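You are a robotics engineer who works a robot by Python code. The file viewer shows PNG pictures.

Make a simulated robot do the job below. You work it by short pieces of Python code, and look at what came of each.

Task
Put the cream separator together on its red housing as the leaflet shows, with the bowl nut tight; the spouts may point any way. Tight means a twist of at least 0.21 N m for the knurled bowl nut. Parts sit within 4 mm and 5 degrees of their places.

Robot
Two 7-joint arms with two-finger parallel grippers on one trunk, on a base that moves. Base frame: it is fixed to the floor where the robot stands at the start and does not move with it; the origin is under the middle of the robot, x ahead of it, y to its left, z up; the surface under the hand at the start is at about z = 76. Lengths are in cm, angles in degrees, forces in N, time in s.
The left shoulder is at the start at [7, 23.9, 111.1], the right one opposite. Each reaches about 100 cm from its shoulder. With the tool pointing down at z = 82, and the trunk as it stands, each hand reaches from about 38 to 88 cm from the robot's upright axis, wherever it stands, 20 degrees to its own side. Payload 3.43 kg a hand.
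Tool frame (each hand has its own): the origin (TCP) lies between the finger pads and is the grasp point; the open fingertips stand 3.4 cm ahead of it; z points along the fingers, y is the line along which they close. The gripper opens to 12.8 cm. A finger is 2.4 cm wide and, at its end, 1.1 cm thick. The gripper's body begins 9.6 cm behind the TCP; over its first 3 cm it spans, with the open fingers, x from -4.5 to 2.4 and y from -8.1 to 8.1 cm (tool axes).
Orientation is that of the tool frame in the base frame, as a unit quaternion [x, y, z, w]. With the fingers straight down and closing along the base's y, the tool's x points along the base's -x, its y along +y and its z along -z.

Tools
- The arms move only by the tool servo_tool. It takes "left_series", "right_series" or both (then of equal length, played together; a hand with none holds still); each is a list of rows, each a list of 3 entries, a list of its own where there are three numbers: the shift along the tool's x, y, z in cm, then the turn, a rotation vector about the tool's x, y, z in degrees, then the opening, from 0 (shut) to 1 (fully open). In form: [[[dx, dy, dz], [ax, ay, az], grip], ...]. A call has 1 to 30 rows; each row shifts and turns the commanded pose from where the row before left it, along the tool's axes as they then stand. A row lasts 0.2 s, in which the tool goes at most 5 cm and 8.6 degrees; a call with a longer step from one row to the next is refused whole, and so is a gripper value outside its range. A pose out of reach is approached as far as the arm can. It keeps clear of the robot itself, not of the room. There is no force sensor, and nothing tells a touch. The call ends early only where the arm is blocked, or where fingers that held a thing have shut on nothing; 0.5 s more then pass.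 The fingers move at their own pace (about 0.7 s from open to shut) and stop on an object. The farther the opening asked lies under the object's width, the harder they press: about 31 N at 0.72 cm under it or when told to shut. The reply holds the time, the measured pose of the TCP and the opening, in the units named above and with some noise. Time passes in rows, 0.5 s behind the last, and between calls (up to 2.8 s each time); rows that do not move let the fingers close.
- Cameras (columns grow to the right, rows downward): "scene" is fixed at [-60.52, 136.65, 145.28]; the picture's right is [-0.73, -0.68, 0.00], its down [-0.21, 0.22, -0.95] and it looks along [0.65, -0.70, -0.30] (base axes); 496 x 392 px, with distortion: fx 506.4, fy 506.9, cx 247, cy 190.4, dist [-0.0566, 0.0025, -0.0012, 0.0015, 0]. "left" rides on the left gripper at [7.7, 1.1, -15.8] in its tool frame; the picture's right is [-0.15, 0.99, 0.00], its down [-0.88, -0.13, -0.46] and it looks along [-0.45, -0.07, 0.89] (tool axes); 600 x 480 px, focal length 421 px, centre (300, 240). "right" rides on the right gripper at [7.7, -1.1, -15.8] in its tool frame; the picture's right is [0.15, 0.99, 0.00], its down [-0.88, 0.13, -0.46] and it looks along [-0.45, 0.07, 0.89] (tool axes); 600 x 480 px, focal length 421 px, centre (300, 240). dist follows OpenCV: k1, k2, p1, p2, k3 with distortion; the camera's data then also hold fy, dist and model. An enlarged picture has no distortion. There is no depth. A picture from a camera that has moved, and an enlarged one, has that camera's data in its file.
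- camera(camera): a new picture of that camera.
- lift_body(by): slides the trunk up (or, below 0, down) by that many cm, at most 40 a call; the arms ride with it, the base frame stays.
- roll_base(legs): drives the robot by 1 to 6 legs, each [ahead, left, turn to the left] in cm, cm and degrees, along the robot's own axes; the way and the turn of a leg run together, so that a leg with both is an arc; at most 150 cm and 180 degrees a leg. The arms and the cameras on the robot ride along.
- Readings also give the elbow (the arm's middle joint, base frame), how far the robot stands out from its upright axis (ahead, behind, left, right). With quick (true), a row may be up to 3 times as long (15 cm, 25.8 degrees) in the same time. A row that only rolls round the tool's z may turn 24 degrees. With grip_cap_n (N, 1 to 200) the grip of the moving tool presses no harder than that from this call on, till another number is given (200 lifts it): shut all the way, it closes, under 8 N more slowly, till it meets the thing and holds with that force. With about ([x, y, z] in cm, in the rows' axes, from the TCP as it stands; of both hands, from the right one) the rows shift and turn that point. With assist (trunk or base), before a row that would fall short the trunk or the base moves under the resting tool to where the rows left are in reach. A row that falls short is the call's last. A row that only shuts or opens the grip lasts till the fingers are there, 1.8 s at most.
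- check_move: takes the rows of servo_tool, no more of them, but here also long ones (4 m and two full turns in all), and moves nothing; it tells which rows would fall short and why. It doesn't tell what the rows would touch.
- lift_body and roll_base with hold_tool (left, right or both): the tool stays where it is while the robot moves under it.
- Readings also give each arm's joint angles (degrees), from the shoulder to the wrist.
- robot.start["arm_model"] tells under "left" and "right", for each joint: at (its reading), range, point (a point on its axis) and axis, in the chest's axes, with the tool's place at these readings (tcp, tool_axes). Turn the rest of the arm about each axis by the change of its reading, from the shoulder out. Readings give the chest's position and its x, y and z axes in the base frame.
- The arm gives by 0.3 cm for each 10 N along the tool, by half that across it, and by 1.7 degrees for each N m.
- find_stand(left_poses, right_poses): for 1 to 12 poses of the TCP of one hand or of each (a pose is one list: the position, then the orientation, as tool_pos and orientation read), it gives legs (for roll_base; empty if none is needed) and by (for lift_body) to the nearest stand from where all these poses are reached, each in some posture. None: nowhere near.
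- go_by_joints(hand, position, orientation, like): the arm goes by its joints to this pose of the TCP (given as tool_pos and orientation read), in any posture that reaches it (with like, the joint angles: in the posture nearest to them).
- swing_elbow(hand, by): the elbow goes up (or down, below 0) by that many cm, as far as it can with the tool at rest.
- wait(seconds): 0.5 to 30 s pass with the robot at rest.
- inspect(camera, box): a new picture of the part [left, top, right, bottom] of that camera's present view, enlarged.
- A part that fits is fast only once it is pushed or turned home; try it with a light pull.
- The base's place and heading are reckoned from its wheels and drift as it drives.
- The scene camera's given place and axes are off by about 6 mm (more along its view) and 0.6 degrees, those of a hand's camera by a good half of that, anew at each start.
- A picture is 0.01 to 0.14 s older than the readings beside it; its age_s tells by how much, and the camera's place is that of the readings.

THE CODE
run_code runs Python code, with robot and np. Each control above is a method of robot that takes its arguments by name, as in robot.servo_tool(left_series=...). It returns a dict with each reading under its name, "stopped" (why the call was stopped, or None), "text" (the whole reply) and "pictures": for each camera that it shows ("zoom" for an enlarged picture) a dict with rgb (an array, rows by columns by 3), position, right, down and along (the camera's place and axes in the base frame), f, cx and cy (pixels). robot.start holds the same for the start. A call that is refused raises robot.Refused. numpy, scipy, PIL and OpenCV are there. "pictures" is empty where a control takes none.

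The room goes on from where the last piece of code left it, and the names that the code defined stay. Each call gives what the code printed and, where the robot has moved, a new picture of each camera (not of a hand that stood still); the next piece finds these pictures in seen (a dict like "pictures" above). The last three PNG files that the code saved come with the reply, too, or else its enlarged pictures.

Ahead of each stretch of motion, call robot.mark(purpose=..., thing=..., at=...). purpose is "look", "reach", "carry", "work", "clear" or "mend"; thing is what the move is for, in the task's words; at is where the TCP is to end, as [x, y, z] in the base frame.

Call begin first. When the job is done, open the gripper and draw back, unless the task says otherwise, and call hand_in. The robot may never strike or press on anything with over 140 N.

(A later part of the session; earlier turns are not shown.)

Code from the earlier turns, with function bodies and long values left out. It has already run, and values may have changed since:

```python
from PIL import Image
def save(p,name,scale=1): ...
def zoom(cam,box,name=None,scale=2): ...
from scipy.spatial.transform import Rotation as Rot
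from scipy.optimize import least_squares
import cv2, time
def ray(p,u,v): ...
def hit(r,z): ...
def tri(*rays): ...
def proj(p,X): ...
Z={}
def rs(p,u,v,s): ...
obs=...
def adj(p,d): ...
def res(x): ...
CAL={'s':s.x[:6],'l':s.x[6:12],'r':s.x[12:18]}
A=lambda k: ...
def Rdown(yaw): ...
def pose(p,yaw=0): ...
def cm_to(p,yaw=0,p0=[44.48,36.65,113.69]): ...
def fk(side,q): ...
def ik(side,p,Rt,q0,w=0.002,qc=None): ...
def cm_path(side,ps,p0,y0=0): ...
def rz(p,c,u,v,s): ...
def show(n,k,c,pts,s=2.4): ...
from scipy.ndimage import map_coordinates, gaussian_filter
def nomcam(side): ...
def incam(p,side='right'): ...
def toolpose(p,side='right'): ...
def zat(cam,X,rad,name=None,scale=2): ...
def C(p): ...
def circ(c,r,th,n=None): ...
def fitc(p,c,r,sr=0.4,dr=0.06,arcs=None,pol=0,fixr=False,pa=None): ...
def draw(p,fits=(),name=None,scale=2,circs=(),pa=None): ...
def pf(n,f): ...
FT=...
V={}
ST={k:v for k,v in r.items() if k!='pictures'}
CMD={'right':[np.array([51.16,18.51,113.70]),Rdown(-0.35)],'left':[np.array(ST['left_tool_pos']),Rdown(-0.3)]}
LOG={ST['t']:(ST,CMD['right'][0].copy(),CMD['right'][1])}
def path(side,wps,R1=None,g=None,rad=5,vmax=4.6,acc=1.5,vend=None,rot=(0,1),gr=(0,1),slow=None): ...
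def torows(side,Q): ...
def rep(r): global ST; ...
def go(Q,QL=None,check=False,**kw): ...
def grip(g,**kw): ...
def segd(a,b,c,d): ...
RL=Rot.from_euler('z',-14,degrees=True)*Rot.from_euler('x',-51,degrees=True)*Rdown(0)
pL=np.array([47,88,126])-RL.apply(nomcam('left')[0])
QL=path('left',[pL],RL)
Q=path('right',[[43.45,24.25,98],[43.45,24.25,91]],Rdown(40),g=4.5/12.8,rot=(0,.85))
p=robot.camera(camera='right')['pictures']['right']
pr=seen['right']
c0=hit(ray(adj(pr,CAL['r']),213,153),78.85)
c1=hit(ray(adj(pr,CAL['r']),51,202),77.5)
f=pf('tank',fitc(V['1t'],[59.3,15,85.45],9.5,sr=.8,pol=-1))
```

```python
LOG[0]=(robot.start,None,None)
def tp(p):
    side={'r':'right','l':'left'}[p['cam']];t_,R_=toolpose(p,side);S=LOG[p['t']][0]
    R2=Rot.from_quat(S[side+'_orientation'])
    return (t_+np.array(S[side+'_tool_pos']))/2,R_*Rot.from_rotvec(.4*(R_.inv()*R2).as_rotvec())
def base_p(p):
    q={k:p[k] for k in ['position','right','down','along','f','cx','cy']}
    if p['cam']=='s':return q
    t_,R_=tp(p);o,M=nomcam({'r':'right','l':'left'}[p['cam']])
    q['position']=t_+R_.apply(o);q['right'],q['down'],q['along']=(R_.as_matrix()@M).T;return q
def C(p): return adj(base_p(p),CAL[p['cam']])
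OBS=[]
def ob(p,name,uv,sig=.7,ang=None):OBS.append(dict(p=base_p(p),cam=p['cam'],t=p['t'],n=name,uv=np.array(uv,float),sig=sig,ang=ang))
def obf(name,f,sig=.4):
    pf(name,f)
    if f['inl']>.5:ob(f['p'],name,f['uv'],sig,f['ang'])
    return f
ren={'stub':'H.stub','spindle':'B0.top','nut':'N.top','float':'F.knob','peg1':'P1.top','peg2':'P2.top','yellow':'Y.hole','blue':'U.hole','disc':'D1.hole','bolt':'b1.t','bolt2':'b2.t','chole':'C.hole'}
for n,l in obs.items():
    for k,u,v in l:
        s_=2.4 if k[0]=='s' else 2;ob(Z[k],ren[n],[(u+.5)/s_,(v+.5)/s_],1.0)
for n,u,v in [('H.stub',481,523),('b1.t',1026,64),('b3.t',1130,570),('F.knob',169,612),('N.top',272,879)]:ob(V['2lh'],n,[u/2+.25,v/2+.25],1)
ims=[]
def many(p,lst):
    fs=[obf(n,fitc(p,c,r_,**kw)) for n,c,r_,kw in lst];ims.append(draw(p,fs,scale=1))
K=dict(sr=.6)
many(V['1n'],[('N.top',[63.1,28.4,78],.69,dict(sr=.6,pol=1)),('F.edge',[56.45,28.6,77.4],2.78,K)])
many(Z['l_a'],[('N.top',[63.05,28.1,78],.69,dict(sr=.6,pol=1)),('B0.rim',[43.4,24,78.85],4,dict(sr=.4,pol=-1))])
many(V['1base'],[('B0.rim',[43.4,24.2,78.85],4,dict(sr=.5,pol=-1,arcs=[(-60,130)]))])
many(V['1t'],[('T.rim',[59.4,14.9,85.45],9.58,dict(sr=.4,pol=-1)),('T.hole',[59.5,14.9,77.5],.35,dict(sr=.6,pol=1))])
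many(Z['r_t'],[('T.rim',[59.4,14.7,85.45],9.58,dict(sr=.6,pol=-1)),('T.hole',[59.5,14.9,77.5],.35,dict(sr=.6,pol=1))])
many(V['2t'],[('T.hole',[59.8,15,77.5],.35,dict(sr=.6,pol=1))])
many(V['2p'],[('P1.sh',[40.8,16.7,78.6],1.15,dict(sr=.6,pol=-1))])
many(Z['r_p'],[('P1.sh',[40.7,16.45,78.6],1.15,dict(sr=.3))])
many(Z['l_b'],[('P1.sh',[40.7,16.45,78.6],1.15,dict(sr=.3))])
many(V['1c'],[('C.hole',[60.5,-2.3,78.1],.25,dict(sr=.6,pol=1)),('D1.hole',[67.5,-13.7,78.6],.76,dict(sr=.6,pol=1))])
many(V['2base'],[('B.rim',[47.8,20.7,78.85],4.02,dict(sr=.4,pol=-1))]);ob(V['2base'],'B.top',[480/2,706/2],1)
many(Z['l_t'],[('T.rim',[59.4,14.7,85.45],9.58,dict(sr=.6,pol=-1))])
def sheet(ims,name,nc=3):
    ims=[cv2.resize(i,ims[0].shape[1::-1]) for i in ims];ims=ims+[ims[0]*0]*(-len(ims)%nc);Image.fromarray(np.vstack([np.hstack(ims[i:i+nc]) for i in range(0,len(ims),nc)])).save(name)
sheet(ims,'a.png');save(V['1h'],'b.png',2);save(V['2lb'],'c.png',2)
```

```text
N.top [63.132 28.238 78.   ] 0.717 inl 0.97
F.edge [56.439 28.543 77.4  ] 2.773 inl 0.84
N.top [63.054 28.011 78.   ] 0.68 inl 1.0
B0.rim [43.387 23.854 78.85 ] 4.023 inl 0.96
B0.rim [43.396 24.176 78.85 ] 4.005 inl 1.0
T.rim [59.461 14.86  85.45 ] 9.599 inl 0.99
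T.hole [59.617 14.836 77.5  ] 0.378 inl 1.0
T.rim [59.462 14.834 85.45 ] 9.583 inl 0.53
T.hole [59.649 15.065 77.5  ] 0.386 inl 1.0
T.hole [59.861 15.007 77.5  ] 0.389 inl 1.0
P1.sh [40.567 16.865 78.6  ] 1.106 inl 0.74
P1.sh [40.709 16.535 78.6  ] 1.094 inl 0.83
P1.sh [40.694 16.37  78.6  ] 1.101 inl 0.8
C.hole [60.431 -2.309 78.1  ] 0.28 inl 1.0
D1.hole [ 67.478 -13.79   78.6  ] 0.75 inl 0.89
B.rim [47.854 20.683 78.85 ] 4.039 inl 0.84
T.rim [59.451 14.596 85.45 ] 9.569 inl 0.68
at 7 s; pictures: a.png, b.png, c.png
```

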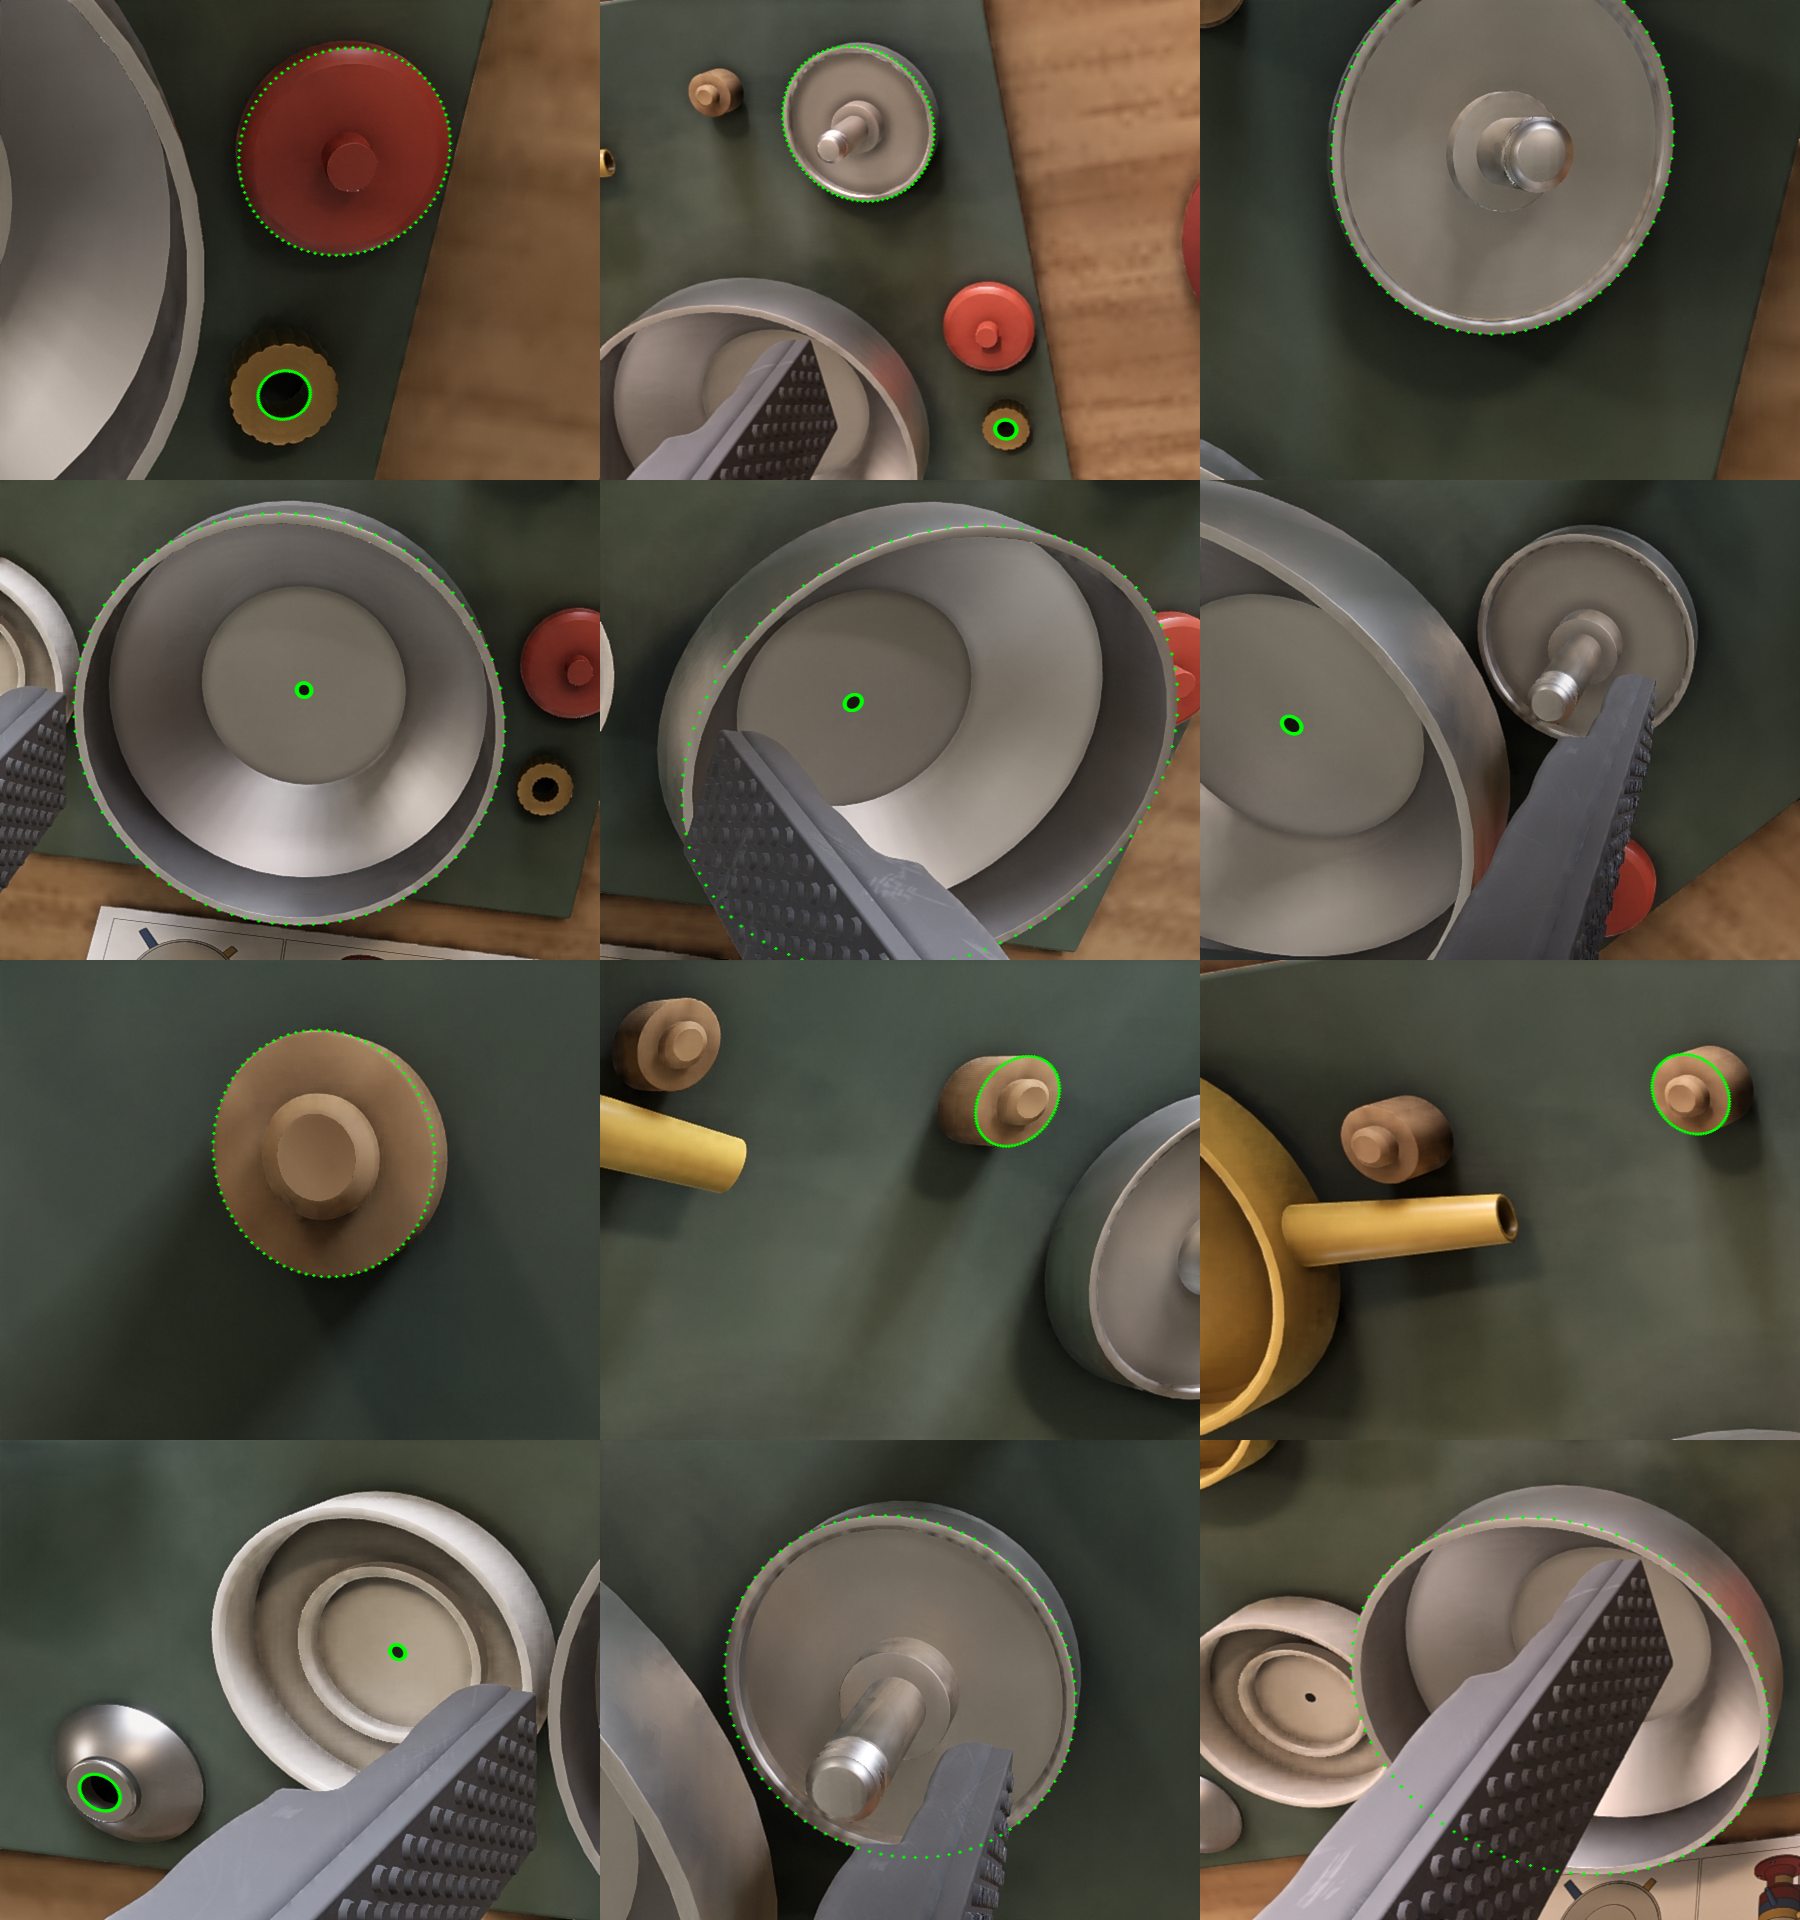

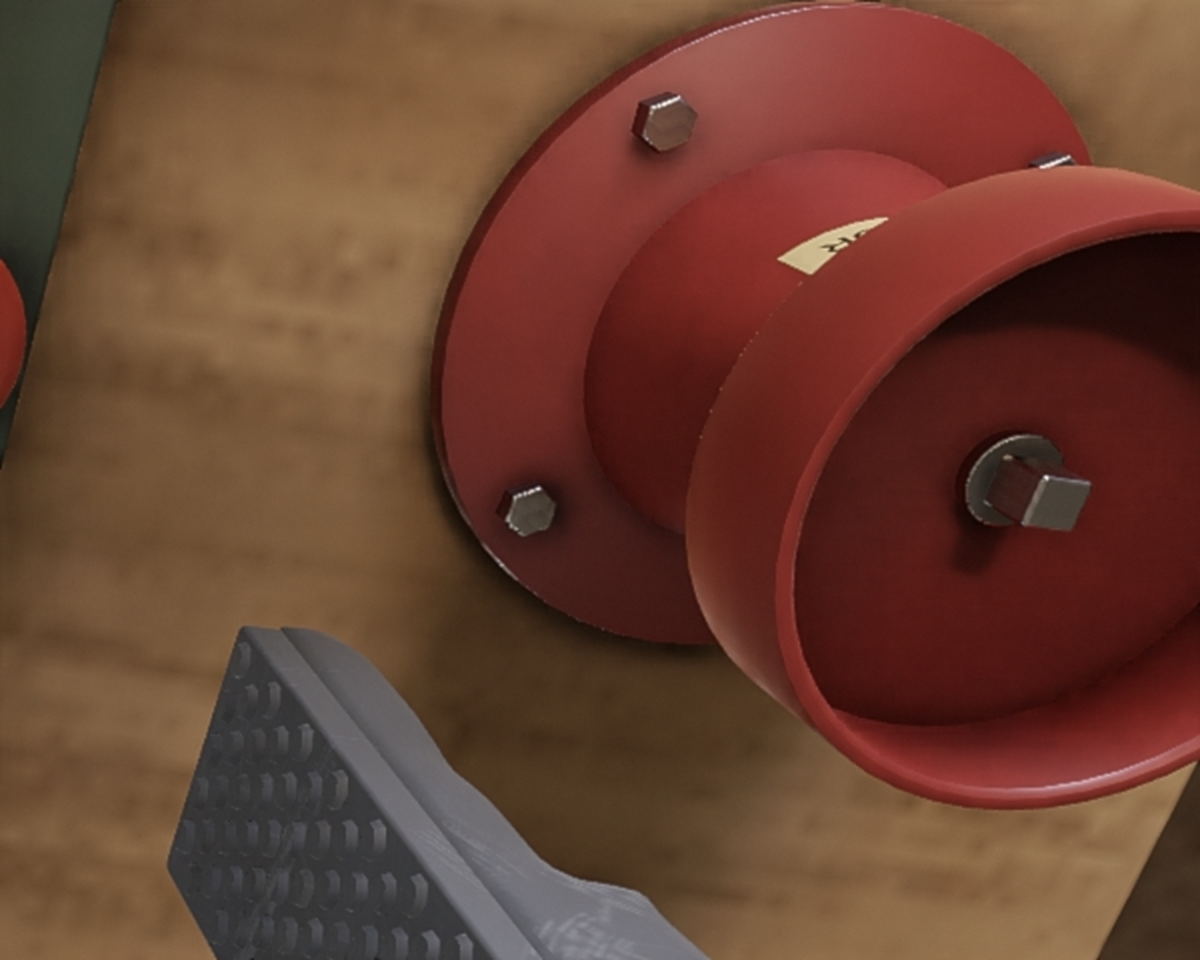

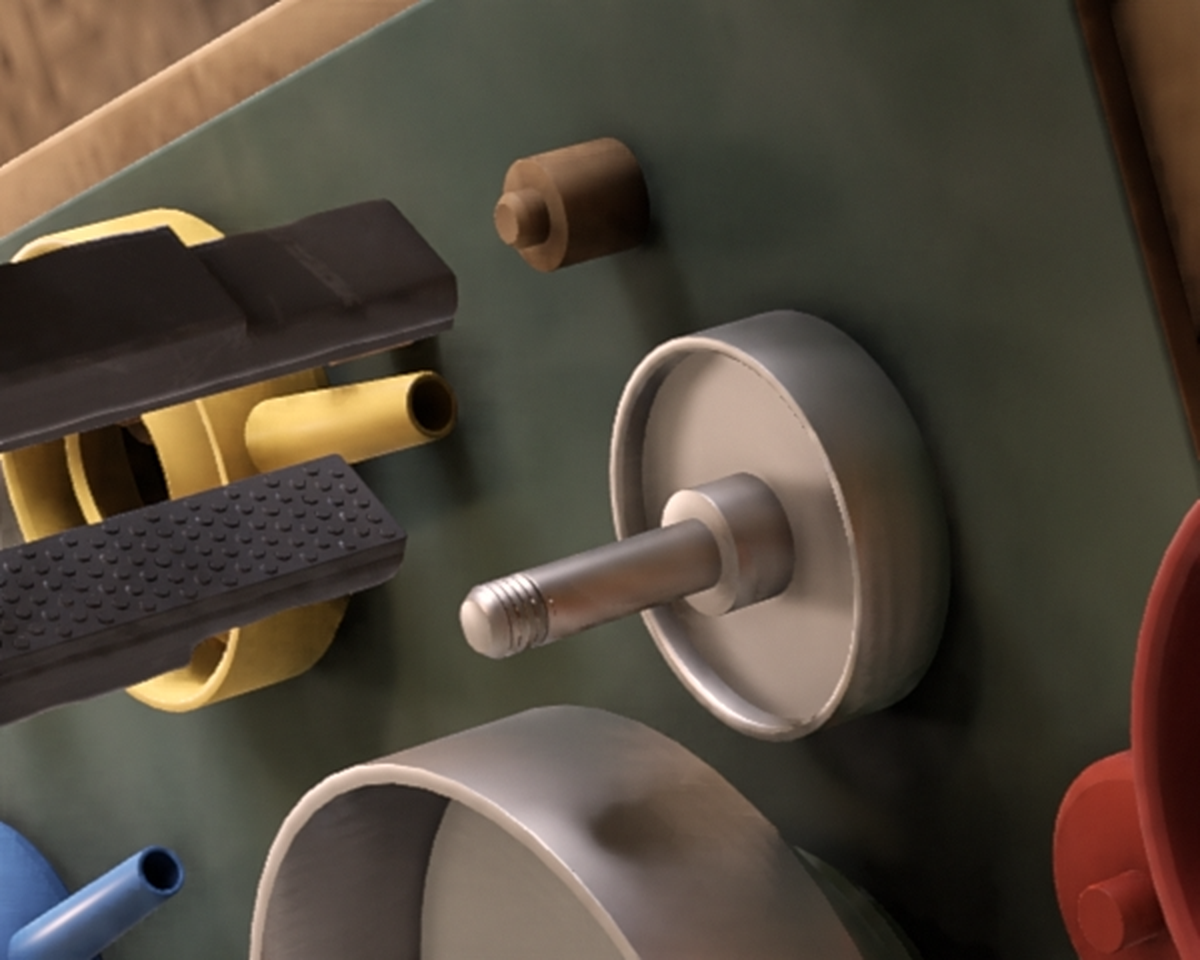

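```python
for n,u,v in [('H.stub',1057,503),('b2.t',669,126),('b4.t',531,513)]:ob(V['1h'],n,[u/2+.25,v/2+.25],1)
for n,u,v in [('P1.top',506,219),('B.top',476,624)]:ob(V['2lb'],n,[u/2+.25,v/2+.25],1)
ob(V['2p'],'P1.top',[316.5,197.5],1);ob(V['1n'],'F.knob',[352,167],1);ob(V['1base'],'B0.top',[684/2,310/2],1)
obf('B.rim',fitc(V['2lb'],[47.8,20.7,78.85],4.02,sr=.8,pol=-1),.8)
SAMEZ=[('P1.top','P2.top'),('b1.t','b2.t'),('b1.t','b3.t'),('b1.t','b4.t'),('B.rim','B0.rim'),('B.top','B0.top')]
OBJ={};FZ={};FR={};NZ={}
init={'b3':[58.3,52.2],'b4':[58.3,43.5],'B':[47.8,20.7]};initz={'b3.t':77.1,'b4.t':77.1,'F.edge':77.4}
def BA(verbose=True):
    fs=sorted({o['n'] for o in OBS});os_=sorted({f.split('.')[0] for f in fs});fr=sorted({o['n'] for o in OBS if o['ang']});st=sorted({(o['cam'],o['t']) for o in OBS if o['cam']!='s'})
    for f in fs:
        if f not in FZ or f.split('.')[0] not in OBJ:
            rr=[ray(adj(o['p'],CAL[o['cam']]),*o['uv']) for o in OBS if o['n']==f]
            X=hit(rr[0],initz[f]) if f in initz else tri(*rr)[0];FZ.setdefault(f,X[2]);OBJ.setdefault(f.split('.')[0],X[:2])
    for f in fr:FR.setdefault(f,1.)
    x0=np.r_[CAL['s'],CAL['l'],CAL['r'],0,0,0,.1,np.concatenate([OBJ[o] for o in os_]),[FZ[f] for f in fs],[FR[f] for f in fr],np.concatenate([NZ.get(k,np.zeros(6)) for k in st])]
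    def un(x):
        i=22;O=dict(zip(os_,x[i:i+2*len(os_)].reshape(-1,2)));i+=2*len(os_);Zs=dict(zip(fs,x[i:i+len(fs)]));i+=len(fs);Rs=dict(zip(fr,x[i:i+len(fr)]));i+=len(fr)
        return {'s':x[:6],'l':x[6:12],'r':x[12:18]},O,Zs,Rs,dict(zip(st,x[i:].reshape(-1,6)))
    pos=np.array([o['p']['position'] for o in OBS]);Ms=np.array([np.stack([o['p'][k] for k in ('right','down','along')],1) for o in OBS]);ff=np.array([o['p']['f'] for o in OBS]);cc=np.array([[o['p']['cx'],o['p']['cy']] for o in OBS]);uv=np.array([o['uv'] for o in OBS]);sg=np.array([o['sig'] for o in OBS]);old=np.array([o['t']==0 and o['cam']!='s' for o in OBS]);ang=np.array([o['ang'] or 0 for o in OBS])
    def res(x,full=False):
        Cc,O,Zs,Rs,N=un(x)
        X=np.array([[*O[o['n'].split('.')[0]],Zs[o['n']]] for o in OBS])
        X[old]=Rot.from_euler('z',x[20],degrees=True).apply(X[old])+[x[18],x[19],0]
        d=np.array([Cc[o['cam']]+N.get((o['cam'],o['t']),0) for o in OBS])
        Y=Rot.from_rotvec(np.radians(d[:,3:])).inv().apply(np.einsum('nij,ni->nj',Ms,X-pos)-d[:,:3])
        e=(cc+ff[:,None]*Y[:,:2]/Y[:,2:]-uv)/sg[:,None];ea=(np.array([Rs.get(o['n'],0) for o in OBS])/Y[:,2]-ang)*ff/sg*(ang>0)
        if full:return e,ea
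        E=np.r_[e.ravel(),ea];E=np.sign(E)*np.sqrt(8*(np.sqrt(1+E*E/4)-1))
        o=[E,[(Zs[a]-Zs[b])/.02 for a,b in SAMEZ if a in Zs and b in Zs],x[:6]/[.6,.5,1,.4,.4,.4],x[6:12]/[.25,.25,.4,.25,.25,.25],x[12:18]/[.25,.25,.4,.25,.25,.25],x[18:21]/[.3,.3,.2],[(x[21]-.1)/.05]]
        o+=[v/[.06,.06,.06,.07,.07,.07] for v in N.values()]
        for p,u,v,Xf in FT:o.append((proj(adj(incam(p),Cc['r']),np.array(Xf)+[0,np.sign(Xf[1])*x[21],0])[0]-[u/2,v/2])/2.5)
        return np.concatenate(o)
    s=least_squares(res,x0);Cc,O,Zs,Rs,N=un(s.x);CAL.update(Cc);OBJ.update(O);FZ.update(Zs);FR.update(Rs);NZ.update(N)
    print('cost',round(s.cost,1),'n',len(OBS),'drift',s.x[18:22]);print(CAL)
    if verbose:
        for f in fs:print(f,OBJ[f.split('.')[0]].round(2),round(FZ[f],2),round(FR.get(f,0),3))
    e,ea=res(s.x,True);print('big',[(o['n'],o['cam'],o['t'],a.round(1),round(b,1)) for o,a,b in zip(OBS,e,ea) if max(abs(a).max(),abs(b))>3])
BA();print(NZ)
```

```text
B.rim [47.722 21.238 78.85 ] 3.947 inl 0.26
cost 12.2 n 59 drift [ 0.025 -0.17   0.043  0.126]
{'s': array([-0.202, -0.275, -0.184,  0.491,  0.032,  0.006]), 'l': array([-0.09 , -0.236, -0.614, -0.024, -0.015,  0.063]), 'r': array([ 0.071, -0.11 , -0.03 ,  0.162,  0.195,  0.089])}
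B.rim [47.49 20.41] 79.35 3.991
B.top [47.49 20.41] 85.55 0
B0.rim [43.   24.12] 79.36 3.987
B0.top [43.   24.12] 85.55 0
C.hole [59.95 -2.21] 78.56 0.279
D1.hole [ 66.92 -13.58] 79.12 0.745
F.edge [55.92 28.42] 78.1 2.747
F.knob [55.92 28.42] 79.34 0
H.stub [53.47 47.83] 87.81 0
N.top [62.65 28.18] 78.39 0.71
P1.sh [40.3  16.64] 79.04 1.096
P1.top [40.3  16.64] 79.74 0
P2.top [40.32  7.16] 79.73 0
T.hole [58.97 14.86] 78.51 0.377
T.rim [58.97 14.86] 85.93 9.531
U.hole [ 53.92 -24.26] 81.2 0
Y.hole [41.98 -1.79] 80.38 0
b1.t [49.21 52.15] 77.61 0
b2.t [49.2  43.54] 77.61 0
b3.t [57.83 52.13] 77.61 0
b4.t [57.82 43.54] 77.61 0
big []
{('l', 0): array([-0.013,  0.002, -0.013,  0.007, -0.019,  0.021]), ('l', 7.4): array([ 0.008, -0.015, -0.001, -0.009,  0.018, -0.016]), ('r', 0): array([ 0.018,  0.012, -0.006,  0.002,  0.038,  0.013]), ('r', 4.5): array([-0.013,  0.009, -0.002,  0.004, -0.007, -0.009]), ('r', 7.4): array([-0.002, -0.009,  0.019,  0.002, -0.018,  0.02 ])}
at 7 s; pictures: none, as the robot has not moved
```

```python
CMD['right'][0]=np.array([43.2,24.11,91.22])
robot.mark(purpose='reach',thing='bowl base',at=[47.5,20.4,84.2])
Q=path('right',[[47.49,20.41,90.8],[47.49,20.41,84.2]],Rdown(0),g=3.8/12.8,rad=1.6,rot=(0,.5),gr=(0,.5),vmax=2.5)
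r=go(Q)
def tag(p,cam):p=dict(p);p['cam']=cam[0];p['t']=ST['t'];return p
def intool(p,X):t_,R_=tp(p);return R_.inv().apply(np.array(X)-t_)
z=zat('right',[47.49,20.41,80],5.5);V['3base']=z
f=pf('rim',fitc(z,[47.49,20.41,79.35],3.99,sr=.6,pol=-1));print(tp(z)[0],intool(z,f['c']));draw(z,[f],'a.png',circs=[([*f['c'][:2],85.3],.7)])
```

```text
t 9.8 stop None cmd [47.49 20.41 84.2 ] err [ 0.03 -0.16 -0.19] rot [-0.11  0.46  0.  ] w 3.89 J [91.3, 28.8, -96.8, 122.0, -92.2, 84.3, -87.2] chest [0.44, 28.88, 110.95]
rim [47.378 20.381 79.35 ] 3.969 inl 0.72
[47.528 20.321 84.027] [0.119 0.067 4.678]
at 10 s; pictures: scene, right, a.png
```

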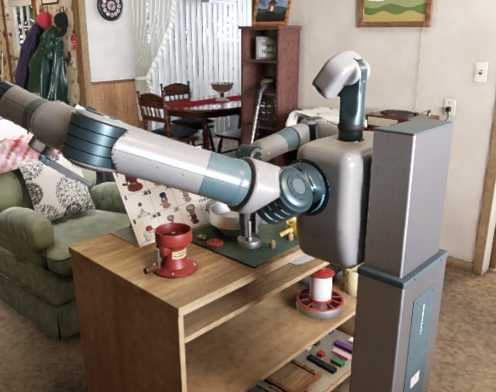

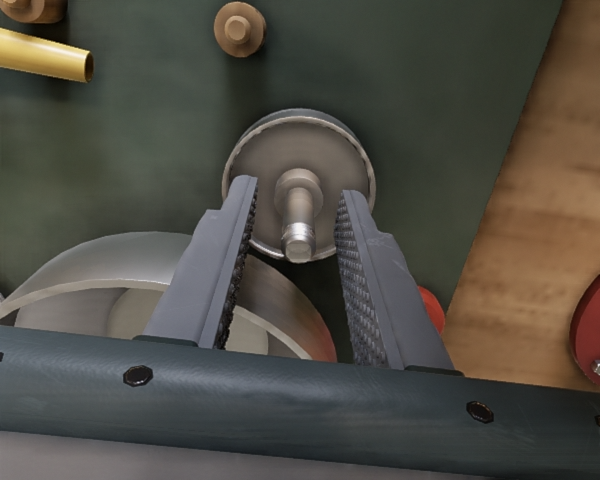

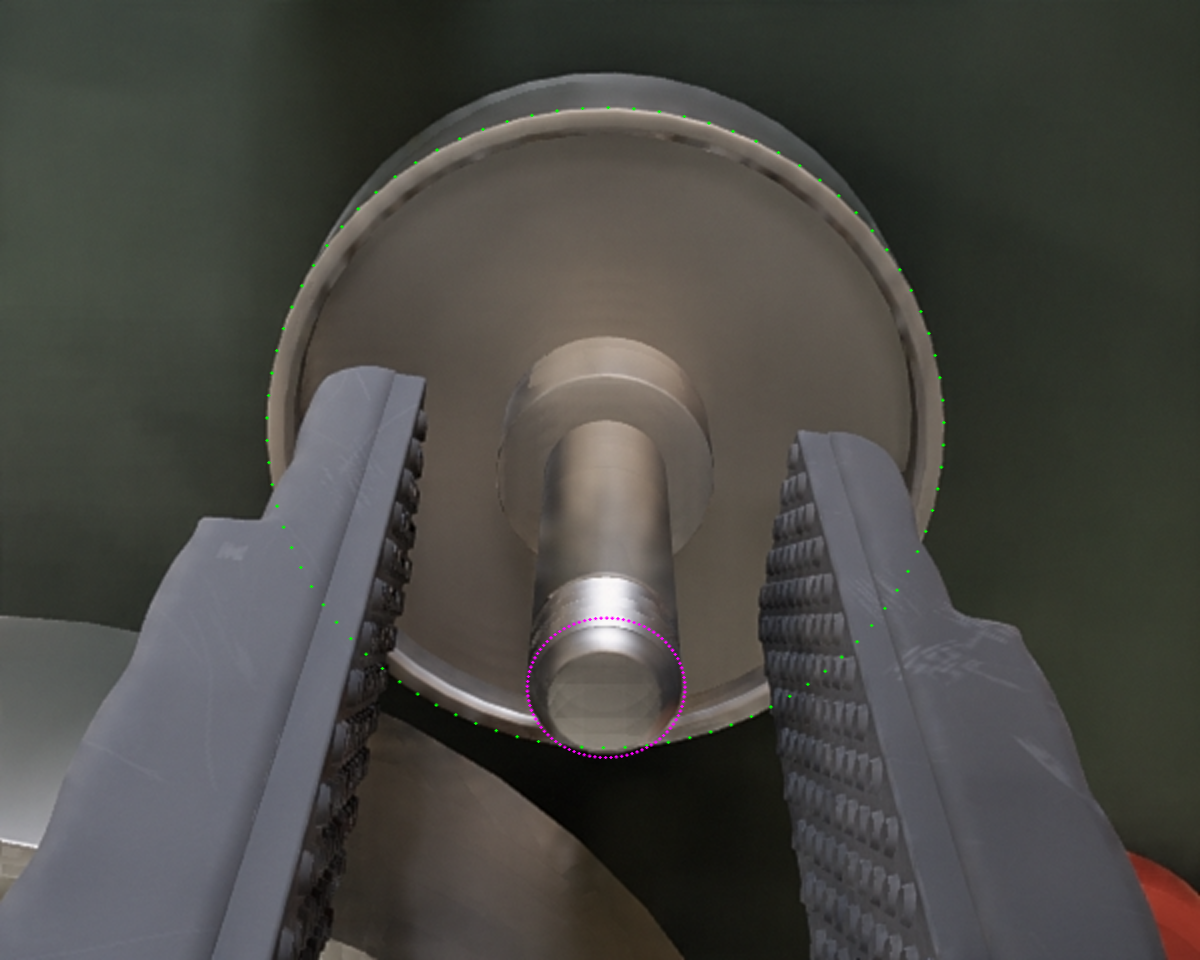

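```python
obf('B.rim',f);ob(z,'B.top',[603/2,698/2],1.5)
zp=zat('right',[40.3,16.64,79],2);obf('P1.sh',fitc(zp,[40.3,16.64,79.04],1.096,sr=.4,pol=-1))
robot.mark(purpose='reach',thing='bowl base',at=[47.5,20.4,84.2])
r=grip(0)
assert 1.0<r['right_width']<1.7
robot.mark(purpose='carry',thing='bowl base',at=[53.55,47.83,93.4])
Q=path('right',[[47.3,20.5,84.9],[45.3,22.0,85.4],[45.8,25,99.5],[53.55,47.83,100],[53.55,47.83,96.3]],rad=[.4,1.2,7,3],vend=(1,.8))
if go(Q,check=True):r=go(Q)
V['4r']=zat('right',[53.5,47.8,90],7,'a.png');V['4l']=zat('left',[53.5,47.8,91],8,'b.png');V['4s']=zat('scene',[53.5,47.8,90],7,'c.png',2.4)
```

```text
B.rim [47.378 20.381 79.35 ] 3.969 inl 0.72
P1.sh [40.219 16.637 79.04 ] 1.088 inl 0.75
t 10.4 stop None cmd [47.49 20.41 84.2 ] err [ 0.03 -0.14 -0.19] rot [0.   0.11 0.11] w 1.32 J [91.2, 28.9, -96.7, 122.3, -92.5, 84.1, -87.0] chest [0.44, 28.89, 110.95]
13 every row is in reach
t 13.5 stop None cmd [53.55 47.83 96.3 ] err [-0.05  0.15 -0.03] rot [-0.11  0.    0.11] w 1.32 J [101.4, -8.7, -90.3, 78.2, -78.8, 90.2, -93.5] chest [0.35, 28.91, 111.09]
at 14 s; pictures: scene, right, a.png, b.png, c.png
```

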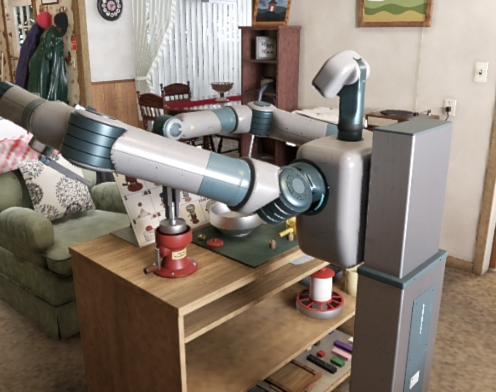

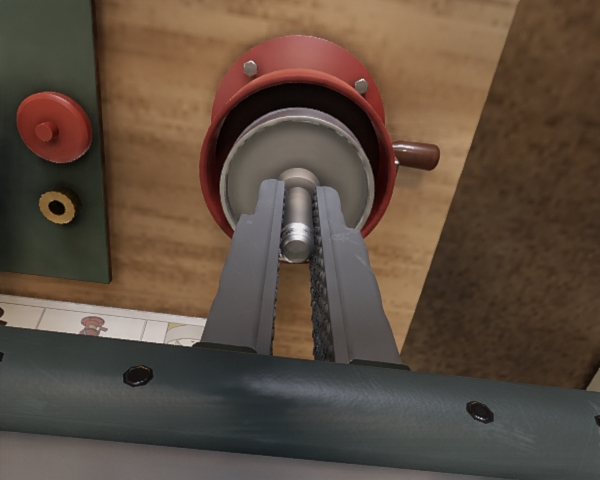

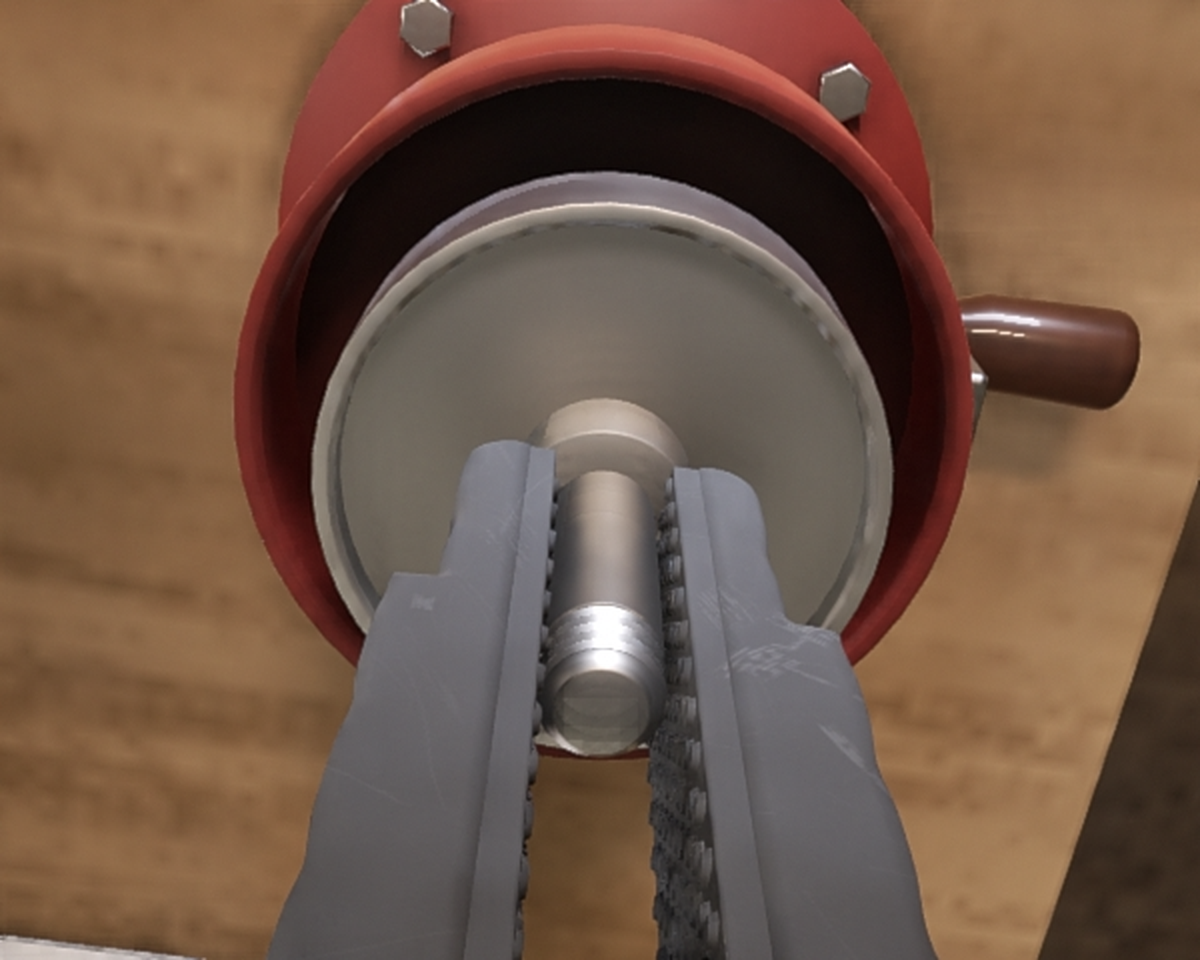

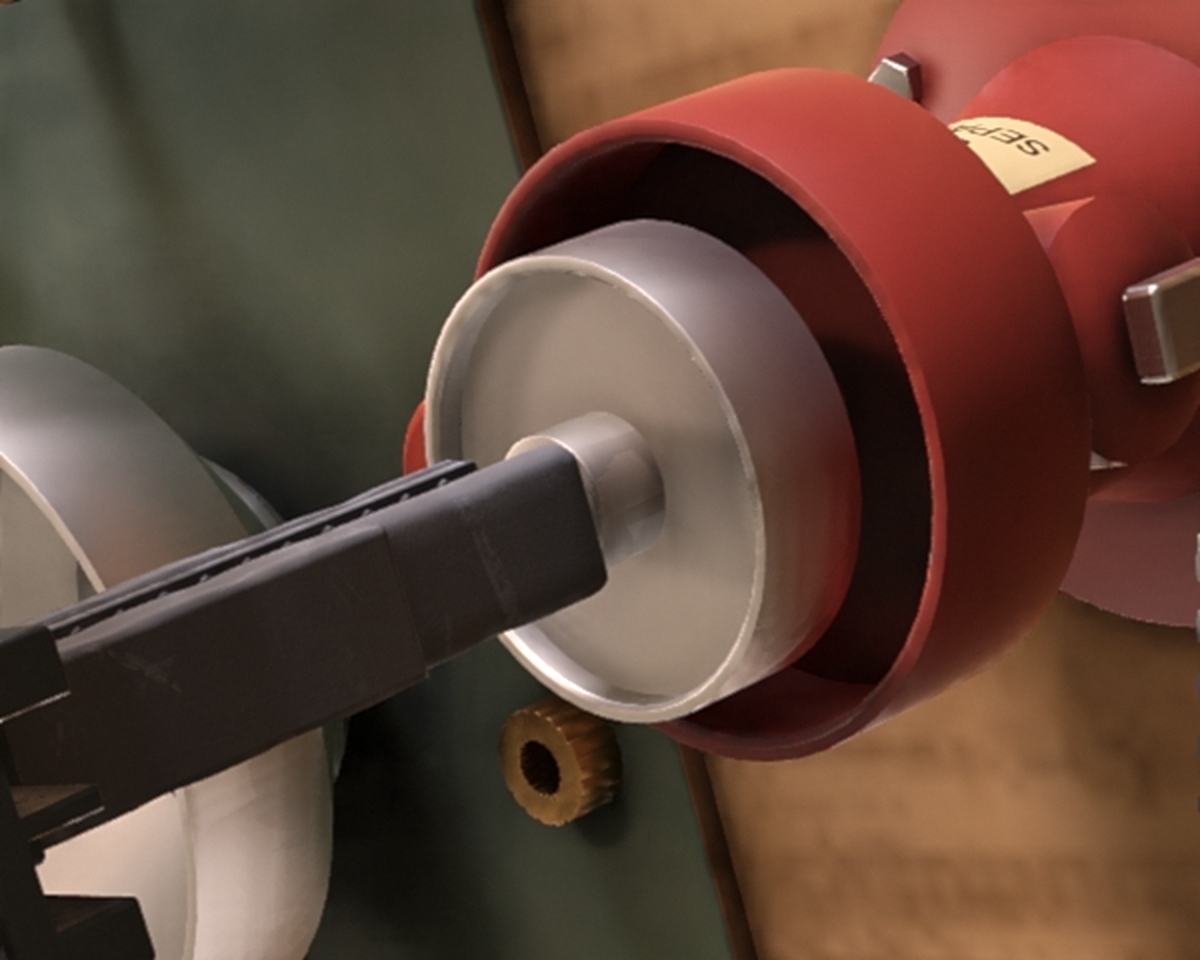

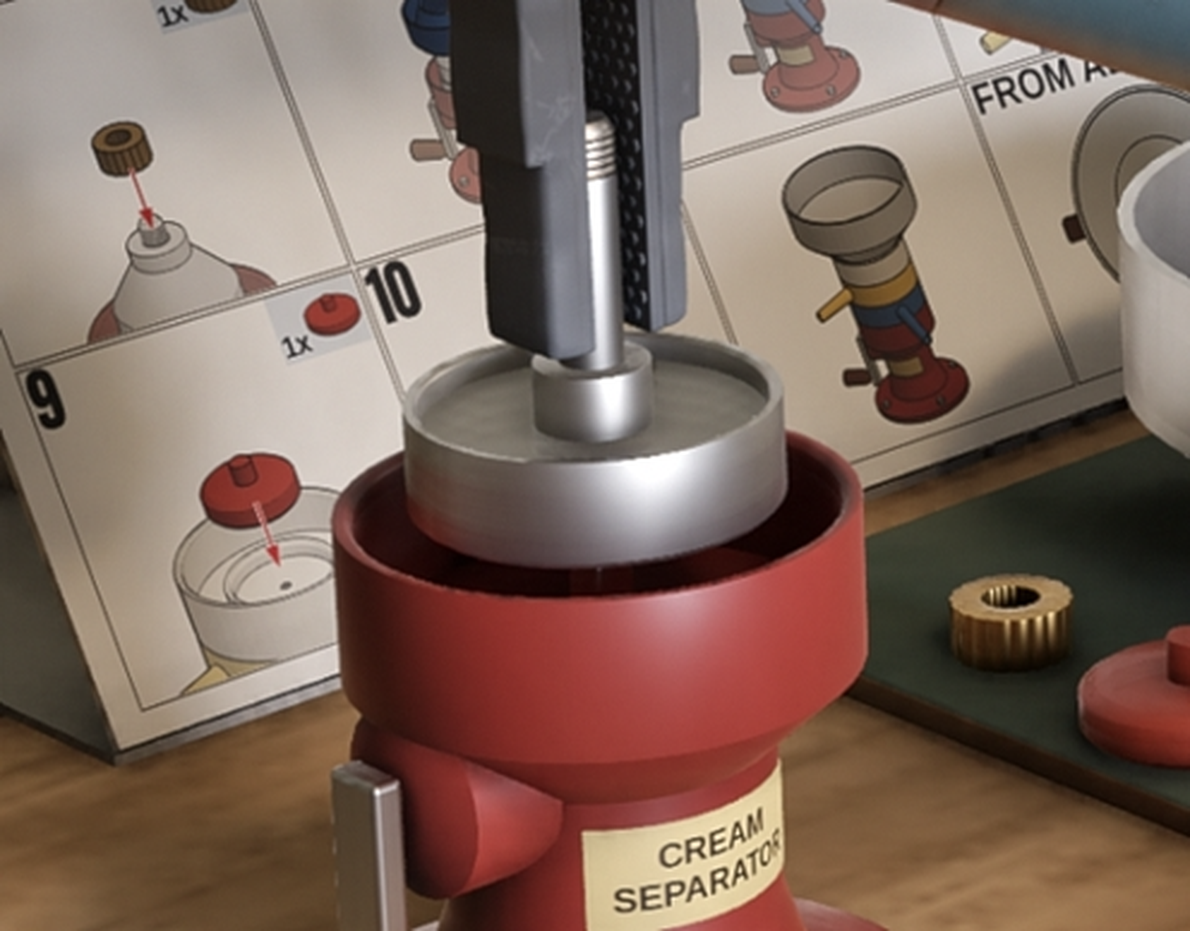

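```python
def rect(p,c,R,z0,z1,st=.01):
    pa=C(p);n=np.r_[np.array(c[:2])-pa['position'][:2],0];D=np.linalg.norm(n);n/=D;t=np.array([n[1],-n[0],0])
    s=np.arange(-R,R+st/2,st);zs=np.arange(z1,z0,-st)
    X=np.r_[c[:2],0]+s[None,:,None]*t+zs[:,None,None]*np.array([0,0,1.])
    uv=proj(pa,X.reshape(-1,3)).reshape(len(zs),len(s),2).astype(np.float32)-.5
    return cv2.remap(p['rgb'].astype(np.float32),uv[...,0],uv[...,1],cv2.INTER_CUBIC),s,t,D,np.linalg.norm(np.r_[c[:2],z0]-pa['position'])/pa['f']
def sil(p,c,r,z0,z1,w=.3,pr=None):
    im,s,t,D,px=rect(p,c,r+w+.3,z0,z1);im=np.sqrt(np.maximum(im,0)+5)
    g=np.linalg.norm(gaussian_filter(im,(px/.01,.8*px/.01,0),order=(0,1,0)),axis=2).mean(0)
    e=[s[m][g[m].argmax()] for m in (abs(s+r)<w,abs(s-r)<w)];o=(e[0]+e[1])/2;h=(e[1]-e[0])/2
    if pr:print(pr,p['cam'],'lat',round(o,3),'r',round(h/np.sqrt(1+(h/D)**2),3),'dir',t[:2].round(2))
    return o,t[:2]
def side(p,c,R,z0,z1,name=None,circs=()):
    st=2*R/900;im=np.clip(rect(p,c,R,z0,z1,st)[0],0,255).astype(np.uint8)
    for zz in np.arange(np.ceil(z0*2)/2,z1,.5):
        v=int(round((z1-zz)/st));cv2.line(im,(0,v),(14,v),(0,255,255),1)
        for u in range(30,900,20):im[min(v,len(im)-1),u]=(0,255,255)
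        if zz%1==0:cv2.putText(im,'%d'%zz,(16,v+5),0,.5,(0,255,255),1)
    im[::6,450]=(0,255,0)
    if name:Image.fromarray(im).save(name)
    return im
H=OBJ['H']
for k in ['4l','4s']:
    sil(V[k],H,5.6,85.6,88.3,pr='housing');sil(V[k],H,4,89.6,91.4,pr='bowl')
f1=pf('bowl r',fitc(V['4r'],[*H,91.6],3.99,pol=-1));f2=pf('hous r',fitc(V['4r'],[*H,88.9],5.57,arcs=[(40,115),(245,320),(-8,8)]))
f3=pf('bowl l',fitc(V['4l'],[*H,91.6],3.99,pol=-1));f4=pf('hous l',fitc(V['2lh'],[*H,88.9],5.57,arcs=[(190,370)]))
zn=zat('right',[59,28.3,78],7);fa=obf('N.top',fitc(zn,[*OBJ['N'],FZ['N.top']],.71,pol=1));fb=obf('F.edge',fitc(zn,[*OBJ['F'],FZ['F.edge']],2.75,arcs=[(210,390)]))
ob(V['4r'],'b2.t',[426/2,27/2],1.2);ob(V['4r'],'b1.t',[845/2,92/2],1.2)
sheet([draw(V['4r'],[f1,f2],scale=1),draw(V['4l'],[f3],scale=1),draw(V['2lh'],[f4],scale=1),draw(zn,[fa,fb],scale=1)],'a.png',2)
BA()
print('collar',rz(C(V['2lh']),OBJ['H'],540,500,2),'stub',rz(C(V['2lh']),OBJ['H'],481,523,2))
cs=[hit(rs(C(Z['l_h']),u,v,2),87.8) for u,v in [(542,543),(598,538),(602,594),(546,600)]];print(np.diff(cs,axis=0))
```

```text
housing l lat -0.01 r 5.568 dir [-0.99 -0.17]
bowl l lat -0.045 r 4.016 dir [-0.99 -0.17]
housing s lat -0.02 r 5.586 dir [-0.62 -0.79]
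bowl s lat -0.03 r 3.998 dir [-0.62 -0.79]
bowl r [53.278 47.864 91.6  ] 3.961 inl 0.68
hous r [53.366 47.885 88.9  ] 5.59 inl 0.82
bowl l [53.49  47.938 91.6  ] 3.995 inl 0.66
hous l [53.543 47.612 88.9  ] 5.607 inl 0.98
N.top [62.467 28.279 78.394] 0.711 inl 1.0
F.edge [55.739 28.519 78.098] 2.744 inl 1.0
cost 16.4 n 66 drift [ 0.044 -0.14   0.051  0.126]
{'s': array([-0.097, -0.246, -0.366,  0.475,  0.008, -0.003]), 'l': array([-0.063, -0.315, -0.648, -0.037,  0.019,  0.014]), 'r': array([ 0.072, -0.106, -0.033,  0.172,  0.199,  0.05 ])}
B.rim [47.45 20.41] 79.27 3.996
B.top [47.45 20.41] 85.46 0
B0.rim [42.94 24.12] 79.27 3.993
B0.top [42.94 24.12] 85.46 0
C.hole [59.94 -2.25] 78.47 0.279
D1.hole [ 66.93 -13.63] 79.02 0.746
F.edge [55.87 28.44] 78.0 2.753
F.knob [55.87 28.44] 79.25 0
H.stub [53.41 47.87] 87.74 0
N.top [62.62 28.2 ] 78.3 0.712
P1.sh [40.24 16.63] 78.95 1.097
P1.top [40.24 16.63] 79.65 0
P2.top [40.27  7.13] 79.65 0
T.hole [58.95 14.85] 78.41 0.378
T.rim [58.95 14.85] 85.85 9.546
U.hole [ 53.91 -24.34] 81.09 0
Y.hole [41.94 -1.83] 80.29 0
b1.t [49.13 52.19] 77.54 0
b2.t [49.13 43.56] 77.54 0
b3.t [57.75 52.18] 77.54 0
b4.t [57.76 43.57] 77.54 0
big []
collar [-0.03 86.38] stub [-0.01 87.78]
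[[ 0.047  0.916 -0.   ]
 [ 0.999  0.049  0.   ]
 [-0.029 -0.926  0.   ]]
at 14 s; pictures: a.png
```

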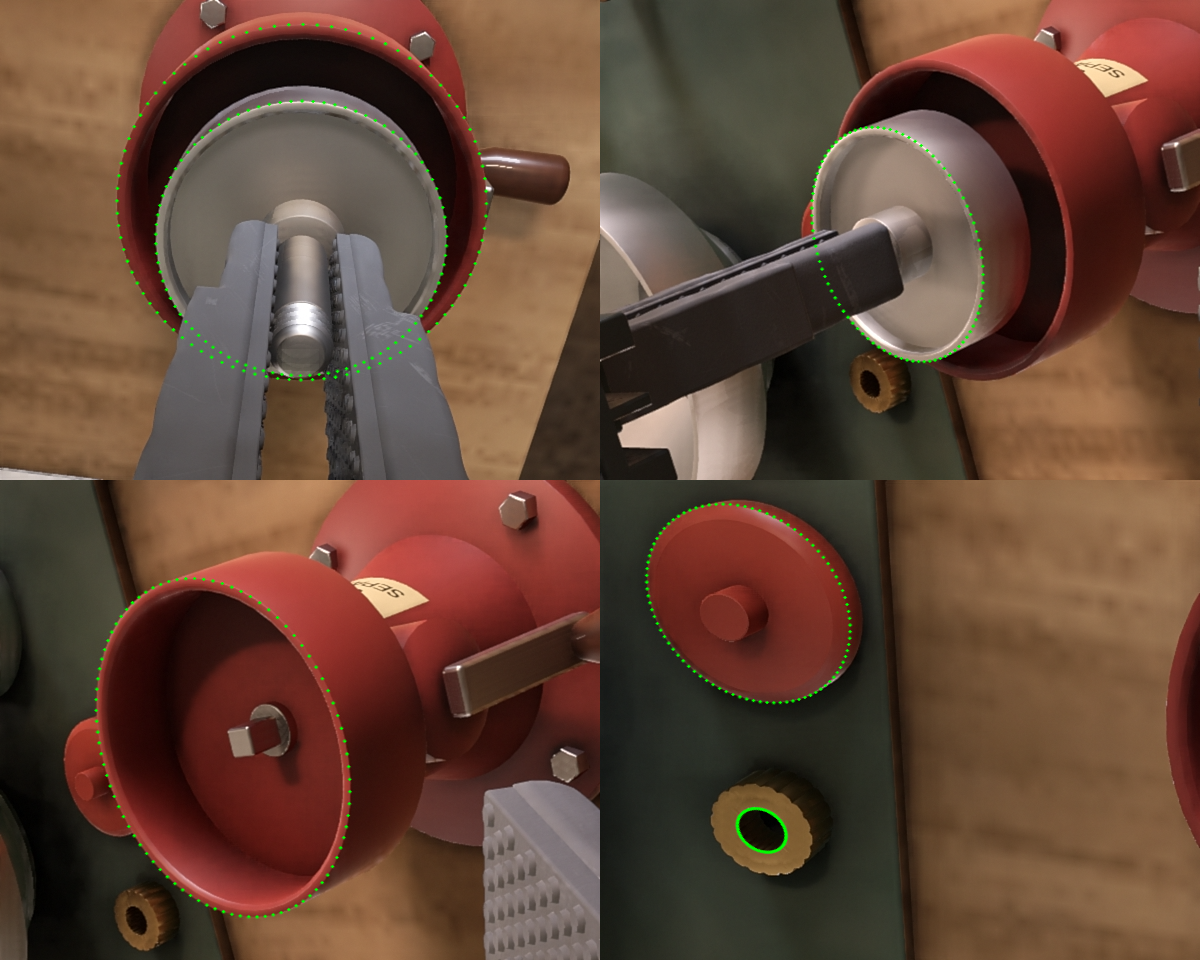

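```python
H=OBJ['H'].copy()
def zof(p,f,xy=None):
    xy=H if xy is None else xy;return rz(C(p),xy,f['uv'][0]-.5,f['uv'][1]-.5,1)
print('before',zof(V['4l'],f3))
def rel(d,**kw):return path('right',[CMD['right'][0]+d],**kw)
robot.mark(purpose='carry',thing='bowl base',at=[53.52,47.84,93.5])
r=go(rel([-.03,.01,-1.8],vmax=.5))
def bowlz(zg):
    z=zat('left',[*H,zg],7);f=fitc(z,[*H,zg],3.99,pol=-1,sr=.7);print('rim lat,z',zof(z,f),f['inl']);draw(z,[f],'a.png')
    z=zat('right',[*H,zg],7);f=fitc(z,[*H,tp(z)[0][2]-4.75],3.99,pol=-1);print('in tool',intool(z,f['c']),f['r'])
bowlz(89.9)
```

```text
before [-0.04 91.45]
t 14.7 stop None cmd [53.52 47.84 94.5 ] err [-0.01  0.03  0.25] rot [0.11 0.23 0.11] w 1.32 J [100.0, -8.6, -91.2, 78.5, -79.8, 89.1, -93.4] chest [0.16, 28.9, 111.11]
rim lat,z [ 0.05 89.76] 0.8
in tool [ 0.102 -0.013  4.75 ] 3.9974425700494858
at 15 s; pictures: scene, right, a.png
```

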